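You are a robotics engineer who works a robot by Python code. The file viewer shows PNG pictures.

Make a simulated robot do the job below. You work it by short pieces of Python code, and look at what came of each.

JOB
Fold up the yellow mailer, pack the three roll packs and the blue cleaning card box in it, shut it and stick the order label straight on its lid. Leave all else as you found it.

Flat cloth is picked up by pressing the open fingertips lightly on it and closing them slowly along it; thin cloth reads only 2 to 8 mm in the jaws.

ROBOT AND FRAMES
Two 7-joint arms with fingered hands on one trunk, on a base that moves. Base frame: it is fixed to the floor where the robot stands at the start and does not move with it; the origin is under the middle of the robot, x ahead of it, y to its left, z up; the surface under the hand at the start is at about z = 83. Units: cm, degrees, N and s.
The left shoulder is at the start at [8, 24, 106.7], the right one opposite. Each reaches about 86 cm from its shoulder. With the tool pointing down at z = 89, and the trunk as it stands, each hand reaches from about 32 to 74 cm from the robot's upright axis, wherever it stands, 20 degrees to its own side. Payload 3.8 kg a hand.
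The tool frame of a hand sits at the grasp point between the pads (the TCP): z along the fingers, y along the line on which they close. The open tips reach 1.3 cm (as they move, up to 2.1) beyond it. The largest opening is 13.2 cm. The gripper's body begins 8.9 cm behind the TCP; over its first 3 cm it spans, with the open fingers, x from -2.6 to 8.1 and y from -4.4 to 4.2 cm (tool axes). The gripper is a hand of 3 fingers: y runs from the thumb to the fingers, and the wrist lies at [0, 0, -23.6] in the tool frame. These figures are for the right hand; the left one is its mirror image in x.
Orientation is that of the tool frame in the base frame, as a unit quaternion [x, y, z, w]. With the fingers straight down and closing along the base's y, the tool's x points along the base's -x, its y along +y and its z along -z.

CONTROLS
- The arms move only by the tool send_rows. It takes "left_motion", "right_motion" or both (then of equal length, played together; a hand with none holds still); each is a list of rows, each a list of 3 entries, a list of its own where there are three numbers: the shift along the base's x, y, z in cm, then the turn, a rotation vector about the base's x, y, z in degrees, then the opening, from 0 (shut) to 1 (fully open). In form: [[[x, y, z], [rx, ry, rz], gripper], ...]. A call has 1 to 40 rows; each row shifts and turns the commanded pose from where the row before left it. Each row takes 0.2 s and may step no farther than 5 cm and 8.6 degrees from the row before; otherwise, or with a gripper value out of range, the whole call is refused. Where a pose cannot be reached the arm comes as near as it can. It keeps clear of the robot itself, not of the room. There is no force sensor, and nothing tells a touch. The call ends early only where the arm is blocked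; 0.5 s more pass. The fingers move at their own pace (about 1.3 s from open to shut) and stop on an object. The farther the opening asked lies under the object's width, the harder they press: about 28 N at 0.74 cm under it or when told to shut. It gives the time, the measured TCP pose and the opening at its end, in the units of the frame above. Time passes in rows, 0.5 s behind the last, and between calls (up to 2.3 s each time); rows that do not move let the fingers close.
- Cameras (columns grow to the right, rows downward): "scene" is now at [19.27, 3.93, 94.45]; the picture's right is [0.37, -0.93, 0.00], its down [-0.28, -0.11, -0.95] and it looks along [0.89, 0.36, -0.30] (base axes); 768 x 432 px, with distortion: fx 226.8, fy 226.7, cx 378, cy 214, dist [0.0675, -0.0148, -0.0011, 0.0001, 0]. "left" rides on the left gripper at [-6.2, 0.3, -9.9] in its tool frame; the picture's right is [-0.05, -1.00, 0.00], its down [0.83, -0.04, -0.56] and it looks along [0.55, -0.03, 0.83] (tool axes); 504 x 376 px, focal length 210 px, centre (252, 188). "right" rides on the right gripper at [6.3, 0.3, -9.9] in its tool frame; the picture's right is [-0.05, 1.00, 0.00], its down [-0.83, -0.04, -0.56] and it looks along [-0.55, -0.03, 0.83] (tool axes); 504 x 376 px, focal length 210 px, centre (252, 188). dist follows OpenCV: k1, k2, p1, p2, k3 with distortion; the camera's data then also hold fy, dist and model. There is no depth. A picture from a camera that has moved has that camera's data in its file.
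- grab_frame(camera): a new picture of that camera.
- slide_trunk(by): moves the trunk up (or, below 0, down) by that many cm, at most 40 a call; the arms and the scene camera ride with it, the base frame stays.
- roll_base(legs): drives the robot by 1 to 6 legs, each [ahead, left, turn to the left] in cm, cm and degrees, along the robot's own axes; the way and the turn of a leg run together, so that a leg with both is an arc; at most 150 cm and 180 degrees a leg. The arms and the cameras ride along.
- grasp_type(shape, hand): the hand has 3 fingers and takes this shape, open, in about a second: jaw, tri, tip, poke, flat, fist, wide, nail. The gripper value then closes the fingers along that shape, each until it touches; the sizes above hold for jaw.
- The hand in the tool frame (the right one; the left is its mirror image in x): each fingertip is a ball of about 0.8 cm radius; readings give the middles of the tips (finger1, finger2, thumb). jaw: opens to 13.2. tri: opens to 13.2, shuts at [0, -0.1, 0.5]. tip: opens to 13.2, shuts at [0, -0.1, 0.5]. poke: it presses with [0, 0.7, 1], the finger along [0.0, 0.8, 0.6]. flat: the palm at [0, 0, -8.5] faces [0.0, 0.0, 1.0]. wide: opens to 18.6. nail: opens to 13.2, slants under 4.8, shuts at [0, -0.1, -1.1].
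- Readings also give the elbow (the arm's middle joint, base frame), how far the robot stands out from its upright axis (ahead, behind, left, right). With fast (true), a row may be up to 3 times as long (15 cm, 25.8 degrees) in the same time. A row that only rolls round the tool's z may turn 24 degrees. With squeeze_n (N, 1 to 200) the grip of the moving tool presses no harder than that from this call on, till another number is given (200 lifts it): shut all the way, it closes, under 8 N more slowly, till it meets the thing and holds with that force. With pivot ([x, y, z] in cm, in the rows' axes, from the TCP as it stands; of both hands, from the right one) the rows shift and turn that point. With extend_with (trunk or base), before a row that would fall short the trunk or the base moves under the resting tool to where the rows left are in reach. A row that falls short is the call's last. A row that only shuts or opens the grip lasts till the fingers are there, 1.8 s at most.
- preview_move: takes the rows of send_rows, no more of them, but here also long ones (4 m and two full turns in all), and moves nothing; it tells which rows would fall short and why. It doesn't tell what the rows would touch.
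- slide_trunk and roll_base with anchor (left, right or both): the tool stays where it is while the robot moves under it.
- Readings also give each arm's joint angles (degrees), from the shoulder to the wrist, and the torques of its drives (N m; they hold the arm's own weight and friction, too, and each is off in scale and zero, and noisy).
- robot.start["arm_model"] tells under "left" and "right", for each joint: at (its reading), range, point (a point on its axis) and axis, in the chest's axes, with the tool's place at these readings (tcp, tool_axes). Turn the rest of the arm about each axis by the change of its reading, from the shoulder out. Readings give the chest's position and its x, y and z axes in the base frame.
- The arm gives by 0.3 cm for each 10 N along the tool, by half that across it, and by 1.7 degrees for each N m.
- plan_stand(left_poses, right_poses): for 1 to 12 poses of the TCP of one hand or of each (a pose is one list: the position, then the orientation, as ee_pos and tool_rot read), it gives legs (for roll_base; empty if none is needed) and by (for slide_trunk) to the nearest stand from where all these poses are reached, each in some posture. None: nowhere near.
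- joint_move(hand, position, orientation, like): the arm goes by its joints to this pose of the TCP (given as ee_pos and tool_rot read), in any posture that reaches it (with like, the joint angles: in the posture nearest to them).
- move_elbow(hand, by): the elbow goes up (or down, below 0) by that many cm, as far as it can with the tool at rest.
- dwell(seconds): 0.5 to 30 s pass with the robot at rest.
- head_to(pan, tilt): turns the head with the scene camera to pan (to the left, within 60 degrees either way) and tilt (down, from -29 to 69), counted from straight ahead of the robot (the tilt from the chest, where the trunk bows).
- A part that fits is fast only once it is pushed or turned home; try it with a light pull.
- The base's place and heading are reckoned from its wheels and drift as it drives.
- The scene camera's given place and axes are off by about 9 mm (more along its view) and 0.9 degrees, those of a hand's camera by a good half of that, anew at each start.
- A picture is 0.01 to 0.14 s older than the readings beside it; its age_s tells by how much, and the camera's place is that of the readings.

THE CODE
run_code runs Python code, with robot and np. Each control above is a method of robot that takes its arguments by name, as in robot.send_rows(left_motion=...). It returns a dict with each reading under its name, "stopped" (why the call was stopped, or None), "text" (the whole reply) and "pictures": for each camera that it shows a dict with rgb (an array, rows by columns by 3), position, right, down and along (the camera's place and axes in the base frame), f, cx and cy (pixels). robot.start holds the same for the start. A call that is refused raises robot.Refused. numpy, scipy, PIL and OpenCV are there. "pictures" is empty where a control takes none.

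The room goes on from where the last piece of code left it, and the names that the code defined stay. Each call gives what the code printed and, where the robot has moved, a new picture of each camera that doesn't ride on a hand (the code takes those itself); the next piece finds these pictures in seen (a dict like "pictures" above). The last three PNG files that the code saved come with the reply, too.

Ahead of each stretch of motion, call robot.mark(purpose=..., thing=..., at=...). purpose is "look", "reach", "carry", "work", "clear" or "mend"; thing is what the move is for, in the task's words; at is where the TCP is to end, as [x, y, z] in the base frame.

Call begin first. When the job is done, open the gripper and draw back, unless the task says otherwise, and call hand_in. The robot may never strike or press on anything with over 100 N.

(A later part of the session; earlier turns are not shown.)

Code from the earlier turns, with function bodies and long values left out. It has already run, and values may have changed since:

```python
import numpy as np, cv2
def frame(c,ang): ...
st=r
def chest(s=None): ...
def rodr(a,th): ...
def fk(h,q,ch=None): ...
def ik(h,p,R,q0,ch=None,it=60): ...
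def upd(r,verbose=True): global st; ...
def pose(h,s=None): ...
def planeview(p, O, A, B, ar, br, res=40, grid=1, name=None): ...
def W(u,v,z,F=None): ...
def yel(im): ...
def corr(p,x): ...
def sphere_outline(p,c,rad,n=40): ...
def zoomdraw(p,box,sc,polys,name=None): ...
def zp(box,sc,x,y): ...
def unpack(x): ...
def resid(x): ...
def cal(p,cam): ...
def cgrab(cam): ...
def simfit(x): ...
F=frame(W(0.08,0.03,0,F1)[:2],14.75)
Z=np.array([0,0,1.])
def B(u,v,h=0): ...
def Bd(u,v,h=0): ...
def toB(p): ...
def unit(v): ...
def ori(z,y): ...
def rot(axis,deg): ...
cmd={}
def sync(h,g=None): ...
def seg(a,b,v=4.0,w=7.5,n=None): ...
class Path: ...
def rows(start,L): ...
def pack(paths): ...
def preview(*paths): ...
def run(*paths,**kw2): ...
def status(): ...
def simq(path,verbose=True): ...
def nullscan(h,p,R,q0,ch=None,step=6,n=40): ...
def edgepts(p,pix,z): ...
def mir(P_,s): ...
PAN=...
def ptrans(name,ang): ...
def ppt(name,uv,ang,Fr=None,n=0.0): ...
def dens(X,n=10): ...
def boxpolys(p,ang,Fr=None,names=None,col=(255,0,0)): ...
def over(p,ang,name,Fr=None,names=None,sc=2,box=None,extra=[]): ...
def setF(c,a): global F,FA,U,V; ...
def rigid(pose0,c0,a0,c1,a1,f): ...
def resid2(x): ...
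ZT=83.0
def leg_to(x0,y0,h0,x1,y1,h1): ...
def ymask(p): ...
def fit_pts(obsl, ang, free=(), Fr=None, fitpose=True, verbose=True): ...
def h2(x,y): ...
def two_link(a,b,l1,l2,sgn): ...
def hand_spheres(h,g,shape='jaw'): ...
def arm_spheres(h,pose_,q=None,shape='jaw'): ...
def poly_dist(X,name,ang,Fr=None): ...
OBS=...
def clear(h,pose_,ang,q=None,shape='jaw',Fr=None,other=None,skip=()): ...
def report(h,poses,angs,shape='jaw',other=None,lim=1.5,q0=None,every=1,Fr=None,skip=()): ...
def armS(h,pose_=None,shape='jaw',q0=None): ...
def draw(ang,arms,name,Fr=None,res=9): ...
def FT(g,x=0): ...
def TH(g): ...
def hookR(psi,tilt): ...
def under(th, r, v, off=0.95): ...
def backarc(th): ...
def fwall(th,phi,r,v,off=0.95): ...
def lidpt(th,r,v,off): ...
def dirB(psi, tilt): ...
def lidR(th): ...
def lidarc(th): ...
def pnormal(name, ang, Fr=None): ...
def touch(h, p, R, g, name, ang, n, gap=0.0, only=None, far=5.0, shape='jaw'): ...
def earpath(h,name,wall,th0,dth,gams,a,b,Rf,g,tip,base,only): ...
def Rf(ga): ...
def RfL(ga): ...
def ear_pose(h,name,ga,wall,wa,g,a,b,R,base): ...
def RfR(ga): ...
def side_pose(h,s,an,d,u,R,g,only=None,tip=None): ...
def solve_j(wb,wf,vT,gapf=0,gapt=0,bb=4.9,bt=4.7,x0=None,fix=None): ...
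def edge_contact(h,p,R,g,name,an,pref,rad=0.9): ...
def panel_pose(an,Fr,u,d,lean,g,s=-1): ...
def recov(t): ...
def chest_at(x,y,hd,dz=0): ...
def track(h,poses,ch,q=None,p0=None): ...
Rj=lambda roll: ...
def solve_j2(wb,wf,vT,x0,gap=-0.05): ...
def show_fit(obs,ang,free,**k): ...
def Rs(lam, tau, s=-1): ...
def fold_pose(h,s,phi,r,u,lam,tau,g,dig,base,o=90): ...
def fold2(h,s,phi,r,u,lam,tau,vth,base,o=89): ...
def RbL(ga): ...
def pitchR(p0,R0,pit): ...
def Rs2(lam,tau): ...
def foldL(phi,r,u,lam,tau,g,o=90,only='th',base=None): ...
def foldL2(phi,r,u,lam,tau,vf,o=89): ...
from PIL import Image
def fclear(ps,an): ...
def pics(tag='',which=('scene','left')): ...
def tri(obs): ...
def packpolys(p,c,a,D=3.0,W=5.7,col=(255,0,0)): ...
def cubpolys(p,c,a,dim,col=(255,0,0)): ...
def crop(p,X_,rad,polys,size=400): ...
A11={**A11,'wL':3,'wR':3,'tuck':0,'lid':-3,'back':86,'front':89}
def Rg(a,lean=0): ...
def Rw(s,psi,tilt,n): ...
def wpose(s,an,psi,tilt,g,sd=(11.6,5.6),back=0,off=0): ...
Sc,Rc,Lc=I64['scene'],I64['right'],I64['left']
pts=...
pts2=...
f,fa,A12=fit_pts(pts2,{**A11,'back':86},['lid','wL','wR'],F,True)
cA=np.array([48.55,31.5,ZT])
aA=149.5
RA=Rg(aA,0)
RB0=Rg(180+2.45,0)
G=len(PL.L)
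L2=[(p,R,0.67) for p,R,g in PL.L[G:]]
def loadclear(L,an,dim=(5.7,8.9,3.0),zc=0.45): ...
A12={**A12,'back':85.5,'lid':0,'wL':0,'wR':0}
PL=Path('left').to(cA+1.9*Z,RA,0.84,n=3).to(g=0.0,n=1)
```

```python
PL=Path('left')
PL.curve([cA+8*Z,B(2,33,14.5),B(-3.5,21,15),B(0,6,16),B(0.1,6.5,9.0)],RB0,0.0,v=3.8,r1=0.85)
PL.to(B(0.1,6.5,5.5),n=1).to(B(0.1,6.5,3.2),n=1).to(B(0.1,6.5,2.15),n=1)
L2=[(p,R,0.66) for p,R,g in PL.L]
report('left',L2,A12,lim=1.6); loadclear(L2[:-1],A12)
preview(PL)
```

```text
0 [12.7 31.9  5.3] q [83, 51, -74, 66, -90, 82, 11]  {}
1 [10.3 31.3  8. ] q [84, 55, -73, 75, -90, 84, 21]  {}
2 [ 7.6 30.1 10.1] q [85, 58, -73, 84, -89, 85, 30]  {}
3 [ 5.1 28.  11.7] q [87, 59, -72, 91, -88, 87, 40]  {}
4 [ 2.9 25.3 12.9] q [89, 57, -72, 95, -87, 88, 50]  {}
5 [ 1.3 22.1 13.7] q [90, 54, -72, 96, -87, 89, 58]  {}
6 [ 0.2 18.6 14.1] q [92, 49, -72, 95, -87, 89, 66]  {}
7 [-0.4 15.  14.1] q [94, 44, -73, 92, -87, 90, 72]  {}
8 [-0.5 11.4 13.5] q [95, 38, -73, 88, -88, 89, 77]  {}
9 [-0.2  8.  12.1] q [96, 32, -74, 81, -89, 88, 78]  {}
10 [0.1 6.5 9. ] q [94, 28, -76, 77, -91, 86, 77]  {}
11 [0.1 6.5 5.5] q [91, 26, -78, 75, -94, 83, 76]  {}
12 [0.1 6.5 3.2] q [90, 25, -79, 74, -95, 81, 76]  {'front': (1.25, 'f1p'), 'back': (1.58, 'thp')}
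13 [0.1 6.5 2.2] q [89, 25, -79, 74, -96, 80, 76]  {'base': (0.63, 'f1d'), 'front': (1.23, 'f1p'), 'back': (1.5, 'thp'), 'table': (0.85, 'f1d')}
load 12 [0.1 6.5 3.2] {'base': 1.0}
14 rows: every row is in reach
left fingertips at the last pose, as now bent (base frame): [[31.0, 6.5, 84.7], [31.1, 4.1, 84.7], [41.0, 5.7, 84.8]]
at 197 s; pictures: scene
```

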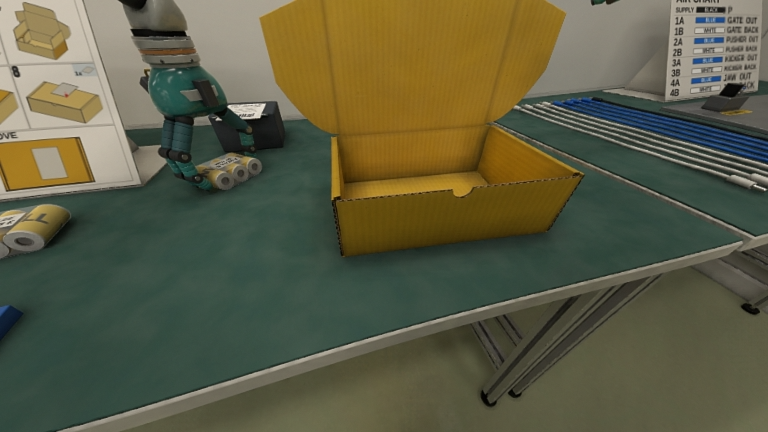

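```python
robot.mark(purpose='carry',thing='roll pack (yellow, nearest) into the mailer',at=PL.L[-1][0].tolist())
r=run(PL)
I66=pics(which=('left','right'))
over(I66['left'],A12,'l.png');
```

```text
t 200.4 rows 14 stopped: None
  left box [0.27 6.55 2.27] meas-cmd [0.17 0.05 0.12] drot [-0.1 -0.1 -0.2] w 7.92 tips [[-1.21, 4.76, 0.48], [1.23, 4.78, 0.51], [-0.05, -5.12, 0.33]] q [88.9, 24.9, -79.8, 73.6, -95.3, 79.9, 75.5]
  right box [  6.58 -21.2   23.69] meas-cmd [-0.13  0.17  0.09] drot [-0.  -0.1  0.2] w 4.61 tips [[1.2, 3.13, 0.47], [-1.21, 3.14, 0.49], [0.01, -3.19, 0.42]] q [57.7, 57.6, -15.2, 73.4, 101.5, -80.1, 30.6]
at 200 s; pictures: scene, r.png, l.png
```

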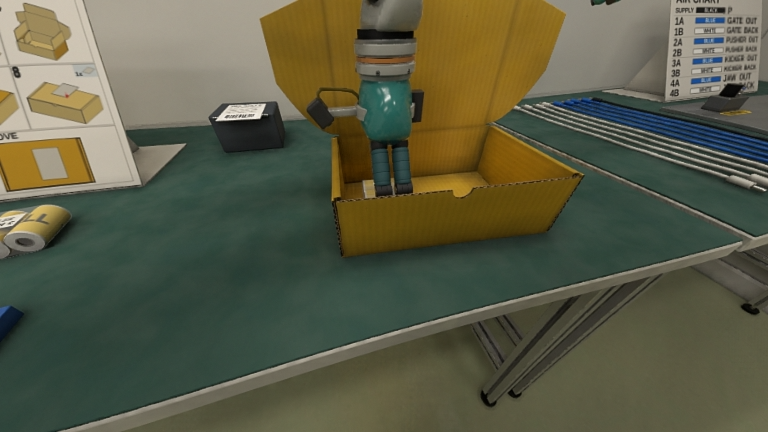

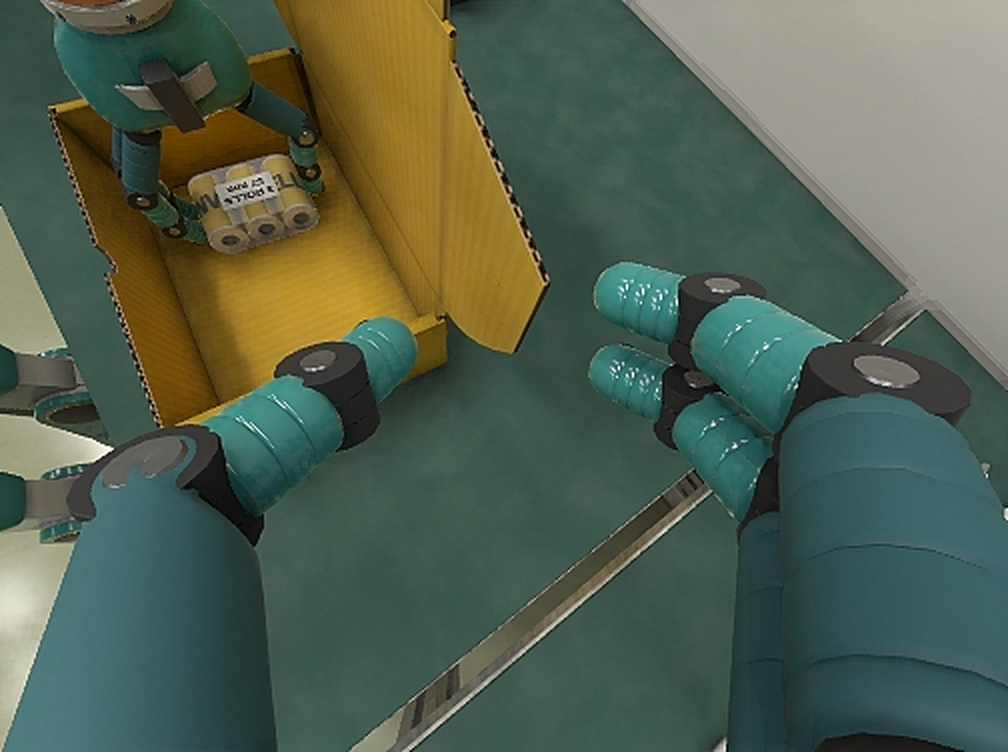

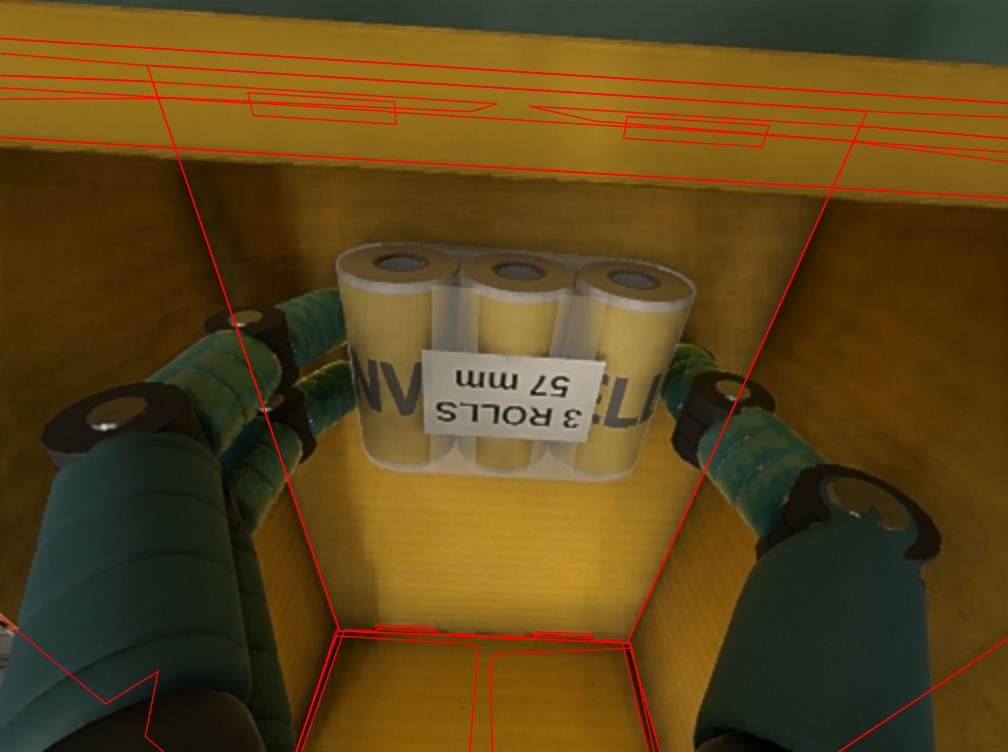

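```python
cB=np.array([35.0,50.35,ZT]); aB=107; RBg=Rg(aB,9)
PL=Path('left').to(g=0.77,n=1).to(B(0.1,6.5,6.0),n=1)
PL.curve([B(0,6.5,13),B(-2,14,14),B(-2,35,14),cB+9*Z-7*np.array([*RBg[:2,2],0])],RBg,0.88,v=4.5,r0=0.15)
OBS.pop('packB',None)
report('left',PL.L,A12,lim=1.6)
Pt=Path('left'); Pt.L=list(PL.L); Pt.to(cB+1.9*Z,n=1).to(cB+13*Z,n=1).to(B(0,-6.4,13),Rg(182.45,9),n=4).to(B(0,-6.4,2.15),n=2)
report('left',Pt.L[len(PL.L):],A12,lim=2.5,other=arm_spheres('right',cmd['right'],np.array(st['right_joint angles']),'jaw'))
preview(Pt)
```

```text
0 [0.1 6.5 2.2] q [89, 25, -80, 73, -95, 80, 76]  {'base': (0.63, 'f1d'), 'front': (1.12, 'f2p'), 'back': (1.38, 'thp'), 'table': (0.85, 'f1d')}
1 [0.1 6.5 6. ] q [92, 27, -78, 75, -93, 83, 76]  {'front': (1.38, 'f1m')}
2 [-0.2  7.8  9.8] q [94, 31, -76, 80, -90, 86, 78]  {}
3 [-0.7 11.4 11.7] q [94, 37, -75, 88, -89, 87, 77]  {}
4 [-1.  15.3 12.6] q [92, 45, -73, 94, -87, 88, 68]  {}
5 [-1.1 19.4 12.9] q [90, 52, -72, 99, -86, 87, 58]  {}
6 [-1.1 23.5 13. ] q [88, 58, -71, 102, -85, 87, 47]  {}
7 [-1.  27.6 12.9] q [85, 64, -70, 103, -84, 87, 35]  {}
8 [-0.8 31.7 12.6] q [83, 70, -69, 103, -82, 86, 22]  {}
9 [-0.4 35.8 12.2] q [80, 74, -69, 102, -81, 86, 8]  {}
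10 [ 0.1 39.8 11.6] q [78, 78, -68, 100, -80, 86, -6]  {}
11 [ 0.7 43.8 10.9] q [75, 81, -68, 96, -79, 86, -20]  {}
12 [ 1.4 47.8 10. ] q [73, 82, -69, 90, -79, 86, -35]  {}
13 [ 2.3 51.6  9. ] q [72, 82, -69, 84, -79, 87, -50]  {}
0 [ 1.2 51.3  1.9] q [69, 80, -77, 84, -79, 76, -49]  {'table': (0.42, 'f1d')}
1 [ 1.2 51.3 13. ] q [79, 86, -73, 87, -75, 88, -48]  {}
2 [ 0.9 36.9 13. ] q [84, 75, -74, 96, -75, 85, -9]  {}
3 [ 0.6 22.5 13. ] q [90, 58, -75, 95, -78, 82, 26]  {}
4 [ 0.3  8.  13. ] q [97, 37, -77, 82, -81, 79, 54]  {'lid': (1.91, 'thd')}
5 [ 0.  -6.4 13. ] q [104, 11, -78, 53, -82, 78, 71]  {'lid': (1.83, 'thd')}
6 [ 0.  -6.4  7.6] q [99, 9, -81, 52, -84, 74, 70]  {'front': (0.97, 'f1d'), 'back': (1.41, 'thd'), 'lid': (1.63, 'thd')}
7 [ 0.  -6.4  2.2] q [95, 6, -83, 48, -86, 70, 68]  {'base': (0.45, 'f1d'), 'front': (0.87, 'f1d'), 'back': (0.98, 'thd'), 'lid': (1.78, 'thp'), 'table': (0.67, 'f1d')}
22 rows: every row is in reach
left fingertips at the last pose, as now bent (base frame): [[31.6, -6.5, 84.5], [31.6, -8.8, 84.9], [41.4, -7.2, 84.8]]
at 200 s; pictures: scene
```

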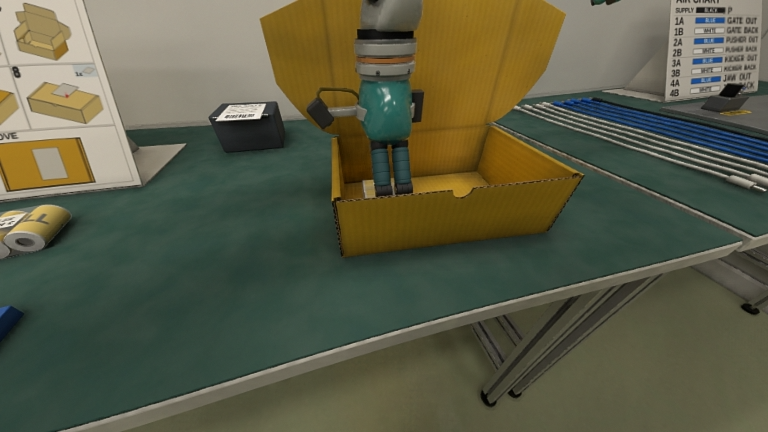

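```python
P1=Path('left'); P1.L=PL.L[:1]
robot.mark(purpose='clear',thing='roll pack (yellow) in the mailer',at=PL.L[0][0].tolist())
def runm(h,L,marks,**kw):
    # marks: list of (index from which, purpose, thing)
    for j,(i0,pu,th) in enumerate(marks):
        i1=marks[j+1][0] if j+1<len(marks) else len(L)
        P_=Path(h); P_.L=L[i0:i1]
        robot.mark(purpose=pu,thing=th,at=[float(x) for x in L[i1-1][0]])
        r=run(P_,**kw)
        if r['stopped']: break
    return r
r=runm('left',PL.L,[(0,'clear','roll pack (yellow) in the mailer'),(1,'reach','second roll pack (yellow)')])
I67=pics(which=('left','right'))
p=I67['left']; zoomdraw(p,(100,30,400,260),3.5,packpolys(p,cB,aB,D=2.93),'l.png');
```

```text
t 202.2 rows 1 stopped: None
  left box [0.26 6.56 2.24] meas-cmd [0.16 0.06 0.09] drot [-0.1 -0.1 -0.2] w 10.16 tips [[-1.17, 5.84, 0.6], [1.2, 5.97, 0.5], [-0.01, -6.03, 0.4]] q [88.9, 25.0, -79.8, 73.6, -95.3, 79.9, 75.5]
  right box [  6.58 -21.21  23.64] meas-cmd [-0.13  0.16  0.04] drot [ 0.  -0.   0.1] w 4.61 tips [[1.2, 3.13, 0.47], [-1.21, 3.14, 0.49], [0.01, -3.19, 0.42]] q [57.7, 57.6, -15.2, 73.3, 101.5, -80.1, 30.6]
t 205.3 rows 13 stopped: None
  left box [ 2.4  51.67  8.91] meas-cmd [ 0.1   0.06 -0.09] drot [-0.3  0.  -0. ] w 11.49 tips [[-1.18, 6.57, 0.52], [1.24, 6.58, 0.59], [-0.07, -6.78, 0.4]] q [71.4, 82.0, -69.0, 83.3, -78.2, 86.5, -50.0]
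  right box [  6.58 -21.19  23.66] meas-cmd [-0.13  0.18  0.06] drot [ 0.  -0.   0.1] w 4.61 tips [[1.2, 3.13, 0.47], [-1.21, 3.14, 0.49], [0.01, -3.19, 0.42]] q [57.6, 57.4, -15.3, 73.1, 101.5, -80.1, 30.4]
at 205 s; pictures: scene, r.png, l.png
```

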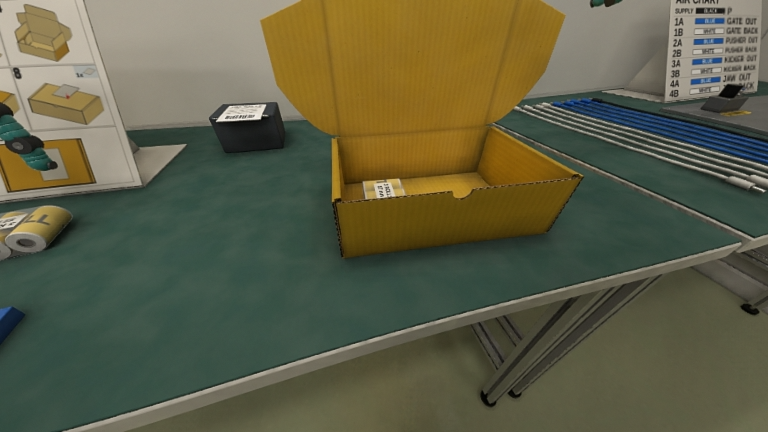

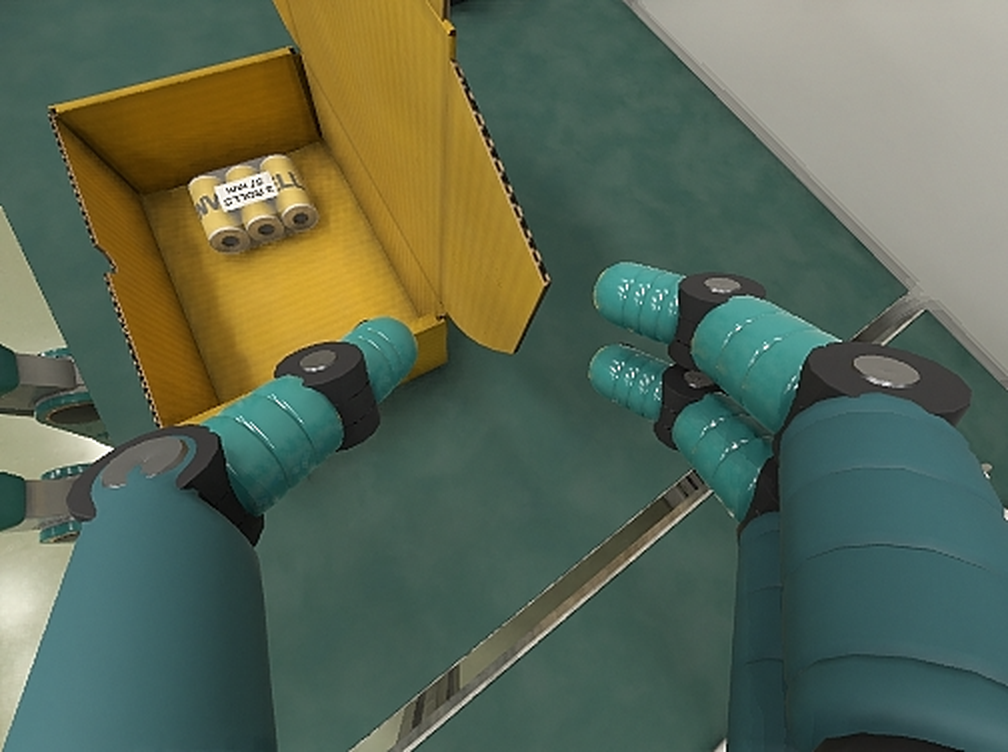

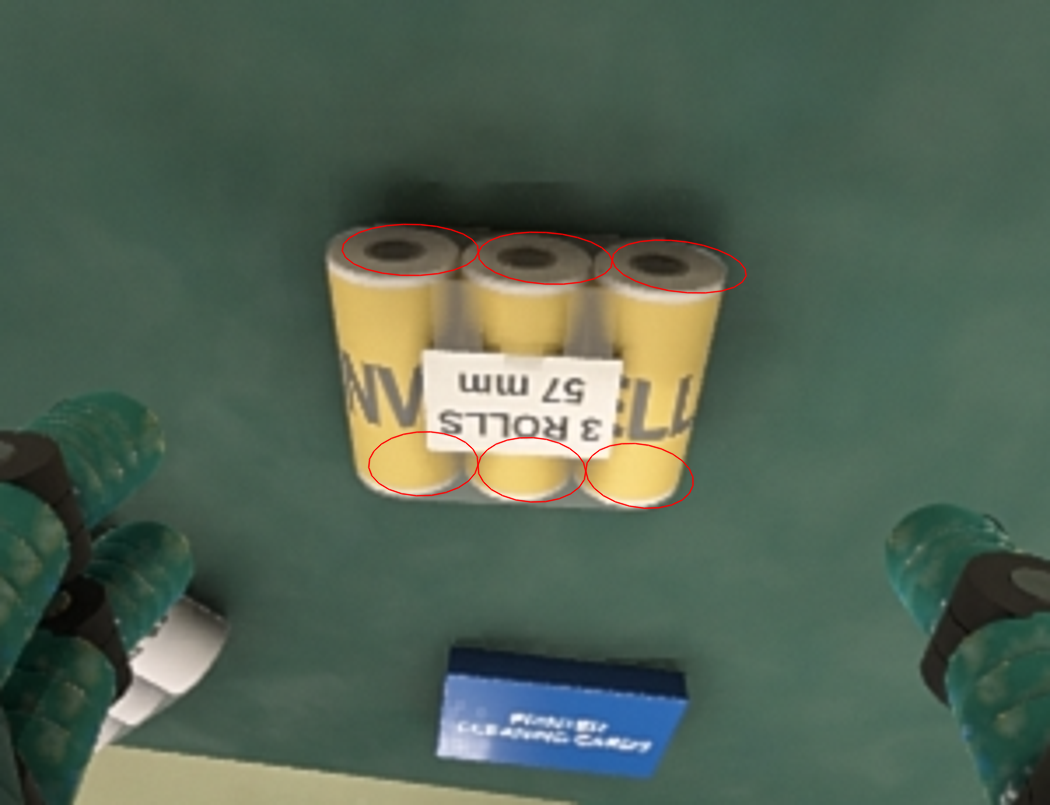

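```python
cB=cB+0.3*RBg[:,1]; aB=107.5; RBg=Rg(aB,9)
zoomdraw(p,(100,30,400,260),3.5,packpolys(p,cB,aB,D=2.93)+cubpolys(p,(21.3,44.1),100.5,(8.9,5.7,1.8)),'z1.png')
PL=Path('left').to(cB+1.95*Z-0.08*np.array([RBg[0,2],RBg[1,2],0])/0.156,RBg,0.84,n=3).to(g=0.0,n=1)
r=runm('left',PL.L,[(0,'reach','second roll pack (yellow)')],squeeze_n=14)
w=r['left_grip_width']
PL=Path('left')
PL.curve([cB+9*Z,B(-3,35,15),B(-3,15,15),B(0,-7.4,16),B(0.1,-6.4,9.0)],Rg(182.45,9),0.0,v=4.5,r1=0.85)
PL.to(B(0.1,-6.4,5.5),n=1).to(B(0.1,-6.4,3.2),n=1).to(B(0.1,-6.4,2.17),n=1)
L2=[(p_,R,0.66) for p_,R,g in PL.L]
report('left',L2,A12,lim=1.6); loadclear(L2[:-2],A12)
preview(PL)
I68=pics(which=('left',))
```

```text
t 208.1 rows 4 stopped: None
  left box [ 1.41 51.75  2.07] meas-cmd [0.17 0.09 0.12] drot [-0.1  0.  -0.1] w 7.92 tips [[-1.22, 4.67, 0.49], [1.21, 4.69, 0.52], [-0.01, -5.2, 0.44]] q [64.8, 79.4, -70.6, 83.4, -81.1, 78.4, -49.3]
  right box [  6.58 -21.2   23.64] meas-cmd [-0.13  0.17  0.04] drot [ 0.  -0.   0.1] w 4.61 tips [[1.2, 3.13, 0.47], [-1.21, 3.14, 0.49], [0.01, -3.19, 0.42]] q [57.6, 57.4, -15.4, 73.0, 101.5, -80.1, 30.4]
0 [ 0.8 49.8  5.7] q [68, 82, -69, 89, -80, 81, -40]  {}
1 [ 0.2 46.3  8.1] q [71, 82, -68, 94, -79, 83, -28]  {}
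2 [-0.4 42.4  9.8] q [73, 80, -68, 98, -78, 84, -15]  {}
3 [-0.8 38.3 11.1] q [76, 78, -68, 101, -78, 84, -3]  {}
4 [-1.2 34.2 12.1] q [79, 74, -67, 103, -79, 84, 9]  {}
5 [-1.5 30.  12.8] q [81, 69, -68, 104, -79, 84, 21]  {}
6 [-1.6 25.7 13.4] q [84, 64, -68, 103, -80, 84, 32]  {}
7 [-1.7 21.4 13.9] q [87, 58, -69, 101, -81, 84, 42]  {}
8 [-1.7 17.1 14.1] q [89, 52, -70, 99, -83, 83, 52]  {}
9 [-1.5 12.9 14.3] q [92, 46, -71, 95, -84, 83, 60]  {}
10 [-1.4  8.6 14.2] q [94, 39, -72, 89, -85, 82, 68]  {}
11 [-1.1  4.3 14. ] q [96, 32, -73, 82, -86, 82, 74]  {}
12 [-0.7  0.  13.4] q [98, 24, -74, 73, -87, 81, 78]  {}
13 [-0.3 -4.  12.2] q [99, 16, -74, 62, -88, 80, 74]  {}
14 [ 0.1 -6.4  9. ] q [98, 9, -75, 52, -89, 78, 71]  {}
15 [ 0.1 -6.4  5.5] q [95, 8, -77, 50, -90, 75, 70]  {'front': (1.57, 'f1m')}
16 [ 0.1 -6.4  3.2] q [93, 6, -78, 48, -91, 73, 69]  {'base': (1.5, 'f1d'), 'front': (1.25, 'f1p'), 'back': (1.57, 'thp')}
17 [ 0.1 -6.4  2.2] q [92, 6, -78, 47, -91, 72, 68]  {'base': (0.47, 'f1d'), 'front': (1.23, 'f1p'), 'back': (1.49, 'thp'), 'table': (0.69, 'f1d')}
18 rows: every row is in reach
left fingertips at the last pose, as now bent (base frame): [[31.7, -6.4, 84.5], [31.8, -8.8, 84.9], [41.6, -7.2, 84.8]]
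at 208 s; pictures: scene, z1.png, l.png
```

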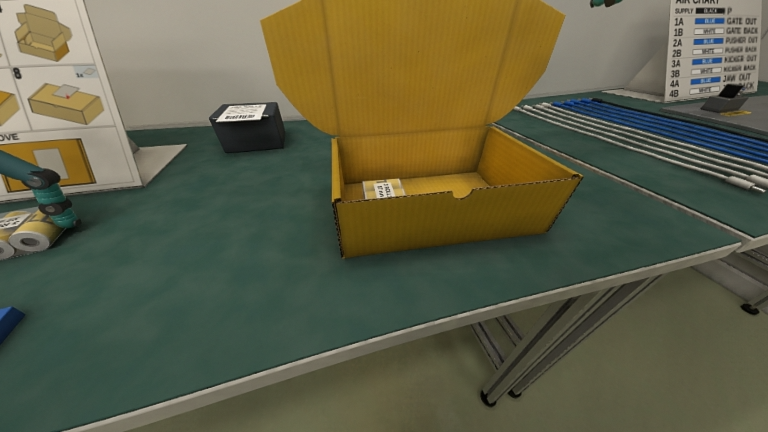

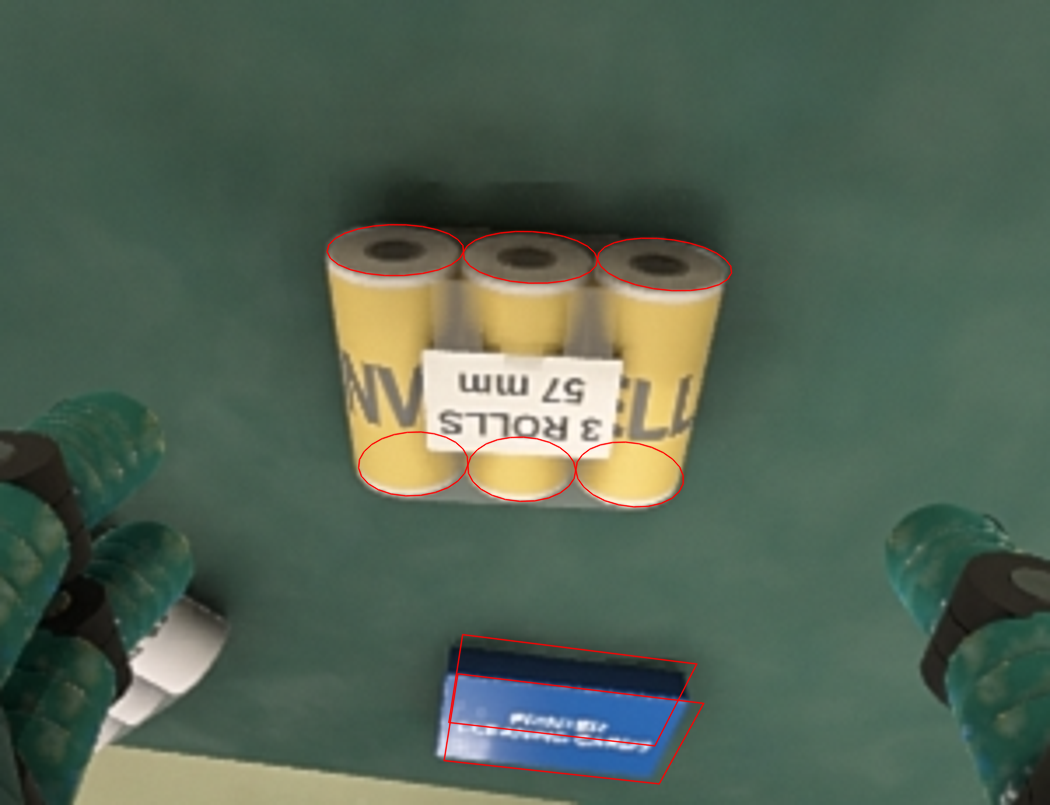

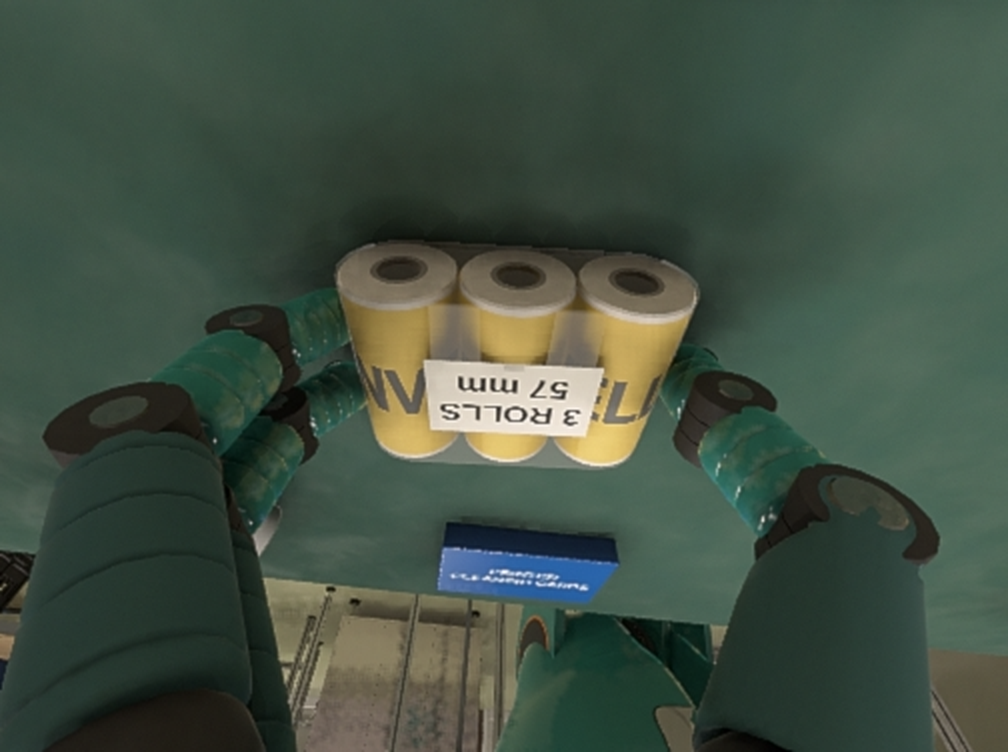

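```python
r=runm('left',PL.L,[(0,'carry','second roll pack (yellow) into the mailer')])
I69=pics(which=('left',))
ok=(not r['stopped']) and r['left_grip_width']>7.5 and np.linalg.norm(np.array(r['left_ee_pos'])-PL.L[-1][0])<0.5
cW=np.array([19.7,61.45,ZT]); aW=149.5; RW=Rg(aW,0)
PL=Path('left').to(g=0.77,n=1).to(B(0.1,-6.2,6.0),n=1)
PL.curve([B(0,-6,14),B(-2,8,15),B(-8,40,15),cW+9*Z],RW,0.88,v=4.7,r0=0.15)
OBS.pop('packW',None)
report('left',PL.L,A12,lim=1.6); preview(PL)
if ok:
    r=runm('left',PL.L,[(0,'clear','second roll pack in the mailer'),(1,'reach','third roll pack (white)')])
    I70=pics(which=('left','right'))
    p=I70['left']; zoomdraw(p,(100,30,400,260),3.5,packpolys(p,cW,aW,D=2.93),'l.png');
```

```text
t 212.1 rows 18 stopped: None
  left box [ 0.16 -6.42  2.38] meas-cmd [ 0.06 -0.02  0.21] drot [-0.6 -0.5  0.1] w 7.83 tips [[-1.22, 4.67, 0.49], [1.21, 4.69, 0.52], [-0.01, -5.2, 0.44]] q [93.2, 6.6, -79.5, 48.9, -90.3, 71.1, 69.0]
  right box [  6.54 -21.18  23.67] meas-cmd [-0.16  0.19  0.07] drot [ 0.  -0.   0.1] w 4.61 tips [[1.2, 3.13, 0.47], [-1.21, 3.14, 0.49], [0.01, -3.19, 0.42]] q [57.7, 57.6, -15.2, 73.4, 101.5, -80.1, 30.6]
0 [ 0.1 -6.4  2.2] q [93, 6, -80, 48, -90, 72, 68]  {'base': (0.47, 'f1d'), 'front': (1.12, 'f1p'), 'back': (1.38, 'thp'), 'table': (0.69, 'f1d')}
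1 [ 0.1 -6.2  6. ] q [96, 9, -78, 52, -89, 75, 70]  {'front': (1.37, 'f1m')}
2 [-0.2 -4.1 10. ] q [98, 15, -77, 61, -87, 78, 74]  {}
3 [-0.9 -0.  11.9] q [98, 24, -76, 74, -87, 79, 78]  {}
4 [-1.7  4.4 12.9] q [97, 33, -75, 85, -86, 79, 79]  {}
5 [-2.5  9.  13.5] q [95, 40, -75, 94, -86, 80, 78]  {}
6 [-3.3 13.5 13.8] q [94, 48, -74, 101, -85, 81, 75]  {}
7 [-4.2 18.1 13.9] q [92, 56, -73, 108, -84, 81, 72]  {}
8 [-5.  22.6 13.9] q [90, 63, -73, 113, -84, 81, 67]  {}
9 [-5.9 27.2 13.7] q [87, 71, -72, 118, -83, 80, 61]  {}
10 [-6.8 31.7 13.5] q [85, 79, -72, 122, -82, 79, 54]  {}
11 [-7.7 36.3 13.2] q [82, 87, -72, 124, -82, 78, 46]  {}
12 [-8.6 40.8 12.8] q [79, 94, -72, 125, -81, 76, 37]  {}
13 [-9.6 45.3 12.3] q [76, 101, -73, 126, -81, 73, 27]  {}
14 [-10.5  49.8  11.6] q [73, 108, -75, 125, -80, 70, 16]  {}
15 [-11.5  54.3  10.9] q [70, 113, -77, 123, -79, 67, 6]  {}
16 [-12.5  58.7  10. ] q [67, 117, -80, 120, -78, 63, -5]  {}
17 [-13.6  63.1   9. ] q [65, 120, -84, 116, -76, 59, -16]  {}
18 rows: every row is in reach
left fingertips at the last pose, as now bent (base frame): [[16.3, 64.9, 91.5], [15.1, 62.8, 91.5], [24.3, 58.8, 91.7]]
t 213.4 rows 1 stopped: None
  left box [ 0.23 -6.34  2.24] meas-cmd [0.13 0.06 0.07] drot [-0.4 -0.1  0.1] w 10.0 tips [[-1.25, 5.87, 0.49], [1.18, 5.89, 0.5], [-0.04, -5.94, 0.46]] q [93.2, 6.5, -79.6, 48.7, -90.2, 71.1, 68.9]
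  right box [  6.58 -21.21  23.67] meas-cmd [-0.13  0.16  0.07] drot [ 0.1 -0.  -0.1] w 4.61 tips [[1.2, 3.13, 0.47], [-1.21, 3.14, 0.49], [0.01, -3.19, 0.42]] q [57.7, 57.7, -15.1, 73.4, 101.6, -80.1, 30.7]
t 217.3 rows 17 stopped: None
  left box [-13.32  62.99   8.98] meas-cmd [ 0.25 -0.1  -0.02] drot [-0.3 -0.   0.1] w 11.46 tips [[-1.2, 6.58, 0.48], [1.2, 6.53, 0.51], [0.0, -6.7, 0.37]] q [67.1, 119.9, -85.2, 115.3, -76.1, 59.8, -16.3]
  right box [  6.58 -21.19  23.62] meas-cmd [-0.13  0.18  0.02] drot [ 0.1  0.  -0. ] w 4.61 tips [[1.2, 3.13, 0.47], [-1.21, 3.14, 0.49], [0.01, -3.19, 0.42]] q [57.7, 57.7, -15.1, 73.5, 101.6, -80.1, 30.7]
at 217 s; pictures: scene, r.png, l.png
```

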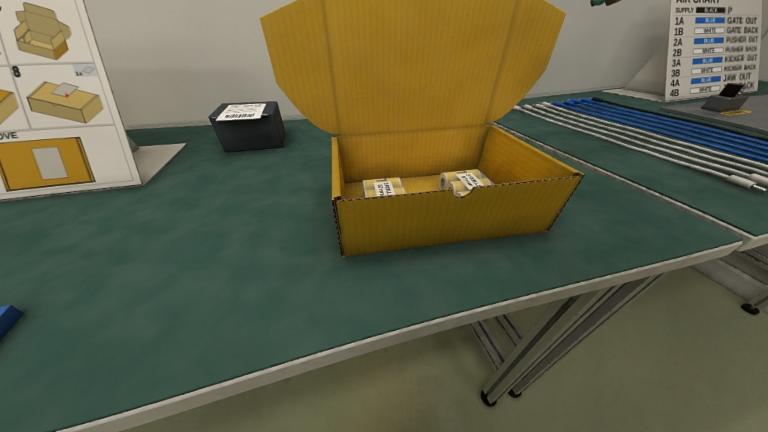

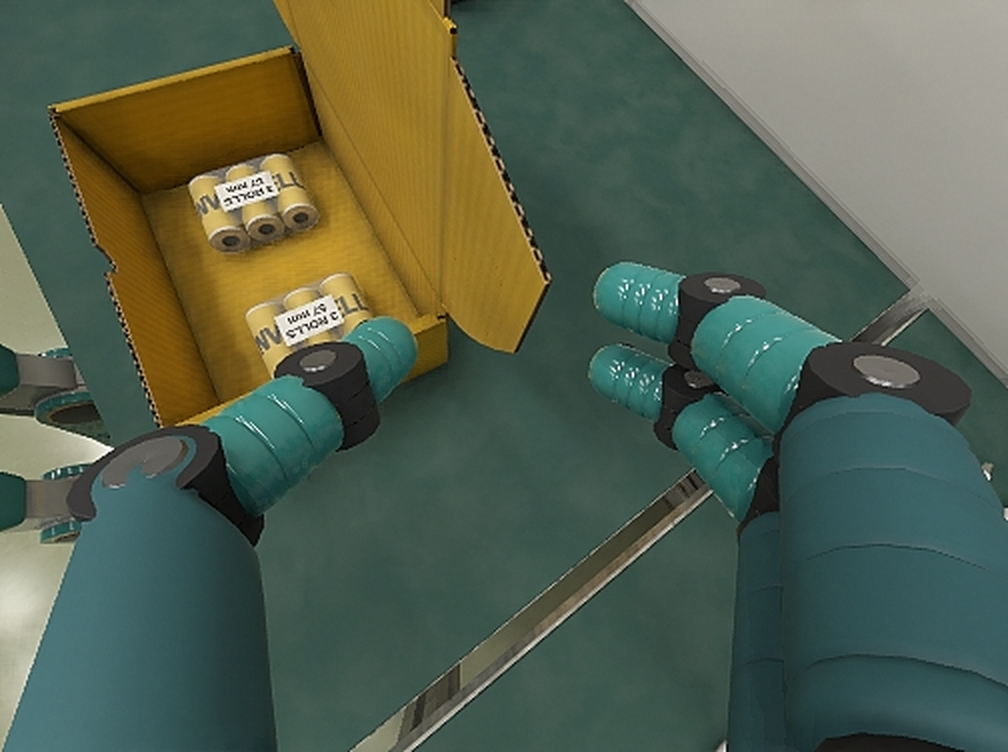

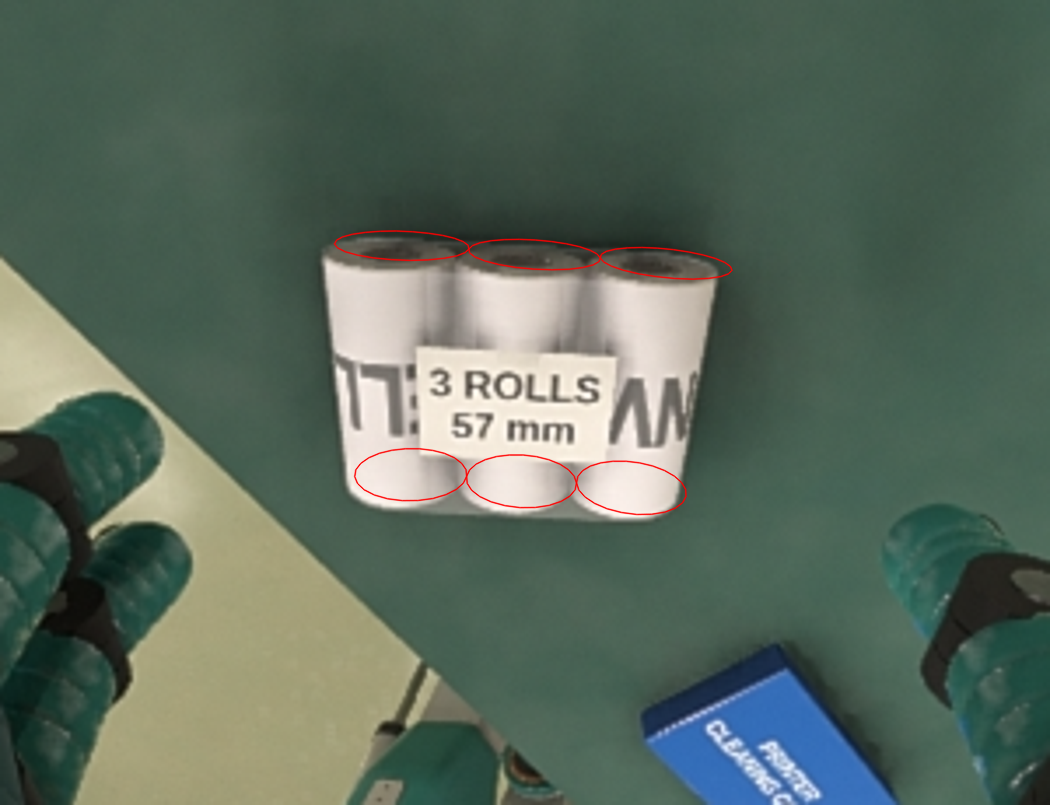

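```python
cW=cW+0.25*RW[:,1]+0.15*RW[:,0]; aW=150; RW=Rg(aW,0)
PL=Path('left').to(cW+1.9*Z,RW,0.84,n=3).to(g=0.0,n=1)
r=runm('left',PL.L,[(0,'reach','third roll pack (white)')],squeeze_n=14)
PL=Path('left')
PL.curve([cW+10*Z,B(-7,40,15),B(-3,18,15),B(0,-1.0,16),B(0.05,0.0,9.0)],RB0,0.0,v=4.7,r1=0.85)
PL.to(B(0.05,0.0,5.5),n=1).to(B(0.05,0.0,3.2),n=1).to(B(0.05,0.0,2.15),n=1)
L2=[(p_,R,0.66) for p_,R,g in PL.L]
report('left',L2,A12,lim=1.6); loadclear(L2[:-2],A12)
preview(PL)
I71=pics(which=('left',))
p=I70['right']; zoomdraw(p,(60,50,230,210),5,packpolys(p,B(0.2,6.55,0.2),2.45,D=2.9)+packpolys(p,B(0.2,-6.4,0.2),2.45,D=2.9)+packpolys(p,B(0.2,0.05,0.2),2.45,D=2.9,col=(0,255,255)),'r.png');
```

```text
t 220.1 rows 4 stopped: None
  left box [-13.74  63.07   1.96] meas-cmd [ 0.12 -0.02  0.06] drot [-0.2  0.  -0.3] w 8.0 tips [[-1.19, 4.69, 0.55], [1.24, 4.63, 0.53], [0.07, -5.14, 0.4]] q [60.5, 113.2, -89.7, 113.4, -82.1, 48.8, -12.7]
  right box [  6.58 -21.2   23.65] meas-cmd [-0.13  0.17  0.05] drot [ 0.1 -0.  -0.1] w 4.61 tips [[1.2, 3.13, 0.47], [-1.21, 3.14, 0.49], [0.01, -3.19, 0.42]] q [57.7, 57.7, -15.1, 73.4, 101.6, -80.1, 30.7]
0 [-13.3  61.    5.6] q [64, 116, -86, 118, -81, 55, -7]  {}
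1 [-12.3  57.4   7.9] q [67, 114, -82, 121, -82, 61, 3]  {}
2 [-11.2  53.4   9.5] q [70, 111, -78, 124, -83, 66, 13]  {}
3 [-10.2  49.3  10.7] q [73, 106, -75, 126, -83, 71, 23]  {}
4 [-9.2 45.1 11.7] q [76, 99, -73, 126, -84, 75, 33]  {}
5 [-8.2 40.9 12.4] q [79, 92, -72, 126, -84, 79, 43]  {}
6 [-7.2 36.7 13. ] q [82, 84, -71, 124, -85, 82, 51]  {}
7 [-6.3 32.4 13.5] q [85, 76, -71, 121, -85, 85, 59]  {}
8 [-5.4 28.1 13.9] q [88, 69, -71, 117, -85, 86, 65]  {}
9 [-4.5 23.8 14.2] q [90, 61, -72, 112, -85, 88, 71]  {}
10 [-3.6 19.4 14.3] q [93, 53, -73, 106, -86, 88, 75]  {}
11 [-2.8 15.1 14.3] q [95, 46, -73, 99, -86, 89, 78]  {}
12 [-2.  10.8 14.1] q [97, 38, -74, 90, -87, 89, 80]  {}
13 [-1.2  6.5 13.5] q [98, 30, -75, 81, -87, 89, 80]  {}
14 [-0.4  2.3 12.3] q [99, 22, -76, 70, -88, 88, 77]  {}
15 [0. 0. 9.] q [98, 16, -77, 62, -90, 86, 74]  {}
16 [0.  0.  5.5] q [95, 14, -79, 60, -92, 83, 74]  {'front': (1.55, 'f1m')}
17 [0.  0.  3.2] q [93, 13, -80, 59, -93, 81, 73]  {'front': (1.2, 'f1p')}
18 [0.  0.  2.2] q [93, 13, -80, 58, -93, 80, 73]  {'base': (0.63, 'f1d'), 'front': (1.18, 'f1p'), 'back': (1.55, 'thp'), 'table': (0.85, 'f1d')}
19 rows: every row is in reach
left fingertips at the last pose, as now bent (base frame): [[31.3, 0.0, 84.6], [31.4, -2.4, 84.6], [41.3, -0.7, 84.8]]
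at 220 s; pictures: scene, l.png, r.png
```

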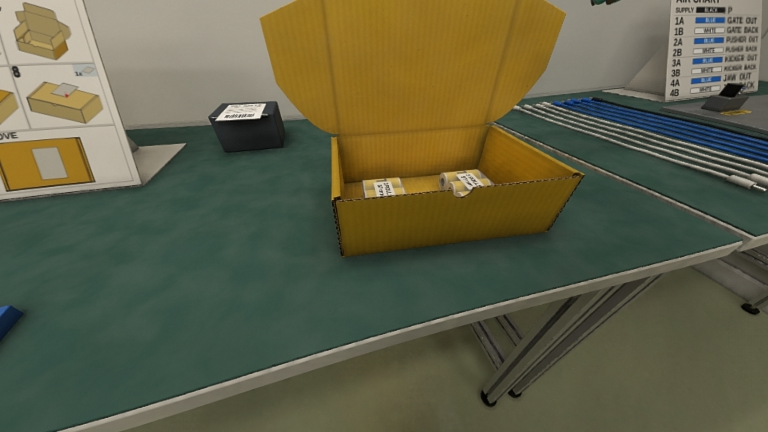

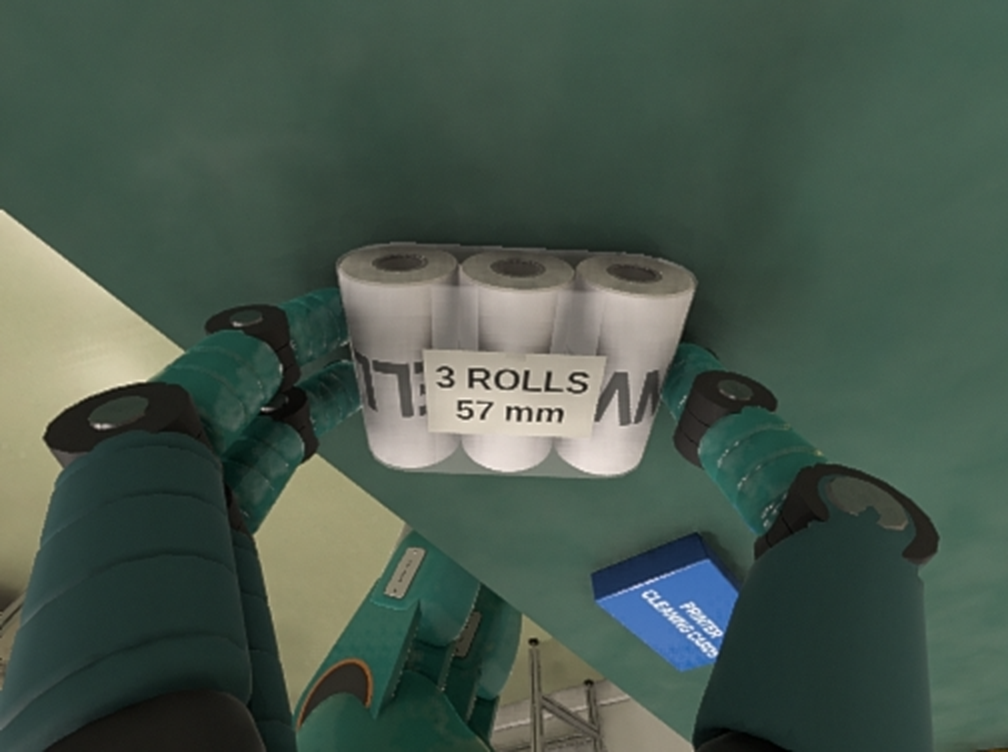

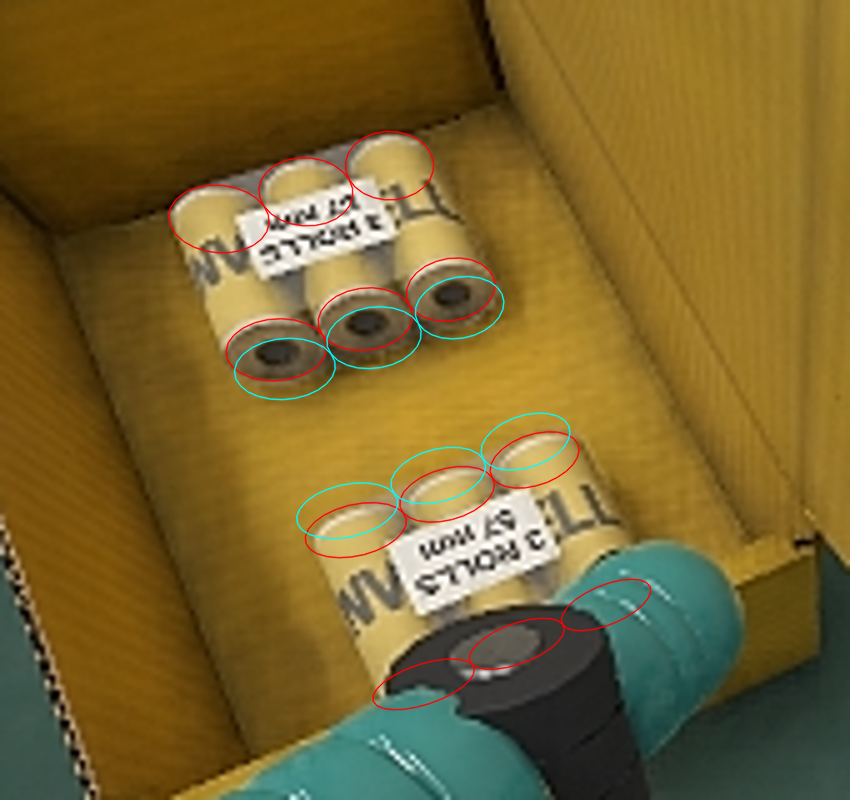

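```python
r=runm('left',PL.L,[(0,'carry','third roll pack (white) into the mailer')])
I72=pics(which=('left',))
ok=(not r['stopped']) and r['left_grip_width']>7.5 and np.linalg.norm(np.array(r['left_ee_pos'])-PL.L[-1][0])<0.5
cC=np.array([21.15,44.5,ZT]); aC=190.5; RC=Rg(aC,0)
PL=Path('left').to(g=0.77,n=1).to(B(0.05,0.0,6.0),n=1)
PL.curve([B(0,0,14),B(-2,12,15),B(-9,32,14),cC+8.5*Z],RC,0.64,v=4.7,r0=0.15)
OBS.pop('blue',None)
report('left',PL.L,A12,lim=1.6); preview(PL)
if ok:
    r=runm('left',PL.L,[(0,'clear','third roll pack in the mailer'),(1,'reach','blue cleaning card box')])
    I73=pics(which=('left','right'))
    p=I73['left']; a=zoomdraw(p,(130,30,380,260),3.2,cubpolys(p,cC,100.5,(8.8,5.6,1.7)))
    p=I68['left']; b=zoomdraw(p,(200,230,325,345),6.4,cubpolys(p,cC,100.5,(8.8,5.6,1.7)))
    Image.fromarray(np.hstack([a,b])).save('l.png')
```

```text
t 224.3 rows 19 stopped: None
  left box [ 0.15 -0.08  2.23] meas-cmd [ 0.1  -0.08  0.08] drot [-0.3 -0.7 -0.5] w 7.84 tips [[-1.19, 4.69, 0.55], [1.14, 4.66, 0.51], [0.07, -5.14, 0.4]] q [92.9, 13.2, -81.5, 58.9, -92.7, 78.7, 73.0]
  right box [  6.58 -21.21  23.69] meas-cmd [-0.13  0.16  0.09] drot [ 0.1  0.  -0. ] w 4.61 tips [[1.2, 3.13, 0.47], [-1.21, 3.14, 0.49], [0.01, -3.19, 0.42]] q [57.7, 57.7, -15.2, 73.4, 101.6, -80.1, 30.6]
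0 [0.  0.  2.2] q [93, 13, -81, 58, -92, 79, 73]  {'base': (0.63, 'f1d'), 'front': (1.07, 'f1p'), 'back': (1.43, 'thp'), 'table': (0.85, 'f1d')}
1 [0. 0. 6.] q [96, 15, -80, 60, -90, 82, 74]  {'front': (1.33, 'f1m')}
2 [-0.3  1.5  9.9] q [98, 20, -78, 67, -88, 85, 76]  {}
3 [-1.1  5.2 12. ] q [98, 28, -77, 78, -87, 87, 80]  {}
4 [-2.1  9.3 13. ] q [97, 35, -76, 88, -87, 87, 83]  {}
5 [-3.3 13.4 13.5] q [96, 43, -75, 97, -86, 87, 85]  {}
6 [-4.4 17.6 13.5] q [94, 50, -75, 105, -86, 87, 86]  {}
7 [-5.6 21.7 13.4] q [92, 58, -74, 113, -86, 86, 86]  {}
8 [-6.9 25.9 13.1] q [89, 65, -74, 119, -86, 85, 85]  {}
9 [-8.1 30.  12.5] q [87, 73, -74, 124, -86, 83, 83]  {}
10 [-9.3 34.1 11.8] q [83, 81, -74, 128, -87, 81, 80]  {}
11 [-10.5  38.1  11. ] q [80, 89, -74, 131, -87, 77, 75]  {}
12 [-11.7  42.1   9.9] q [76, 97, -75, 133, -88, 73, 70]  {}
13 [-12.8  46.1   8.5] q [72, 103, -77, 133, -89, 68, 64]  {}
14 rows: every row is in reach
left fingertips at the last pose, as now bent (base frame): [[16.4, 44.9, 91.0], [16.9, 42.5, 91.0], [26.3, 45.5, 91.1]]
t 225.7 rows 1 stopped: None
  left box [ 0.15 -0.05  2.18] meas-cmd [ 0.1  -0.05  0.03] drot [-0.1 -0.1  0.1] w 10.15 tips [[-1.22, 5.8, 0.57], [1.16, 6.0, 0.5], [0.08, -6.04, 0.39]] q [92.8, 13.0, -81.4, 58.2, -92.3, 79.0, 72.9]
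  right box [  6.58 -21.2   23.65] meas-cmd [-0.13  0.17  0.05] drot [ 0.1 -0.  -0.1] w 4.61 tips [[1.2, 3.13, 0.47], [-1.21, 3.14, 0.49], [0.01, -3.19, 0.42]] q [57.7, 57.7, -15.2, 73.4, 101.6, -80.1, 30.7]
t 228.9 rows 13 stopped: None
  left box [-12.96  46.23   8.45] meas-cmd [-0.11  0.14 -0.05] drot [-0.3 -0.2 -0. ] w 8.44 tips [[-1.22, 5.13, 0.54], [1.21, 5.0, 0.47], [-0.06, -5.18, 0.4]] q [70.0, 103.2, -75.9, 132.7, -89.3, 67.9, 63.7]
  right box [  6.6  -21.35  23.46] meas-cmd [-0.1   0.02 -0.14] drot [ 0.1  0.  -0. ] w 4.61 tips [[1.2, 3.13, 0.47], [-1.21, 3.14, 0.49], [0.01, -3.19, 0.42]] q [57.5, 57.4, -15.4, 73.0, 101.5, -80.1, 30.4]
at 229 s; pictures: scene, r.png, l.png
```

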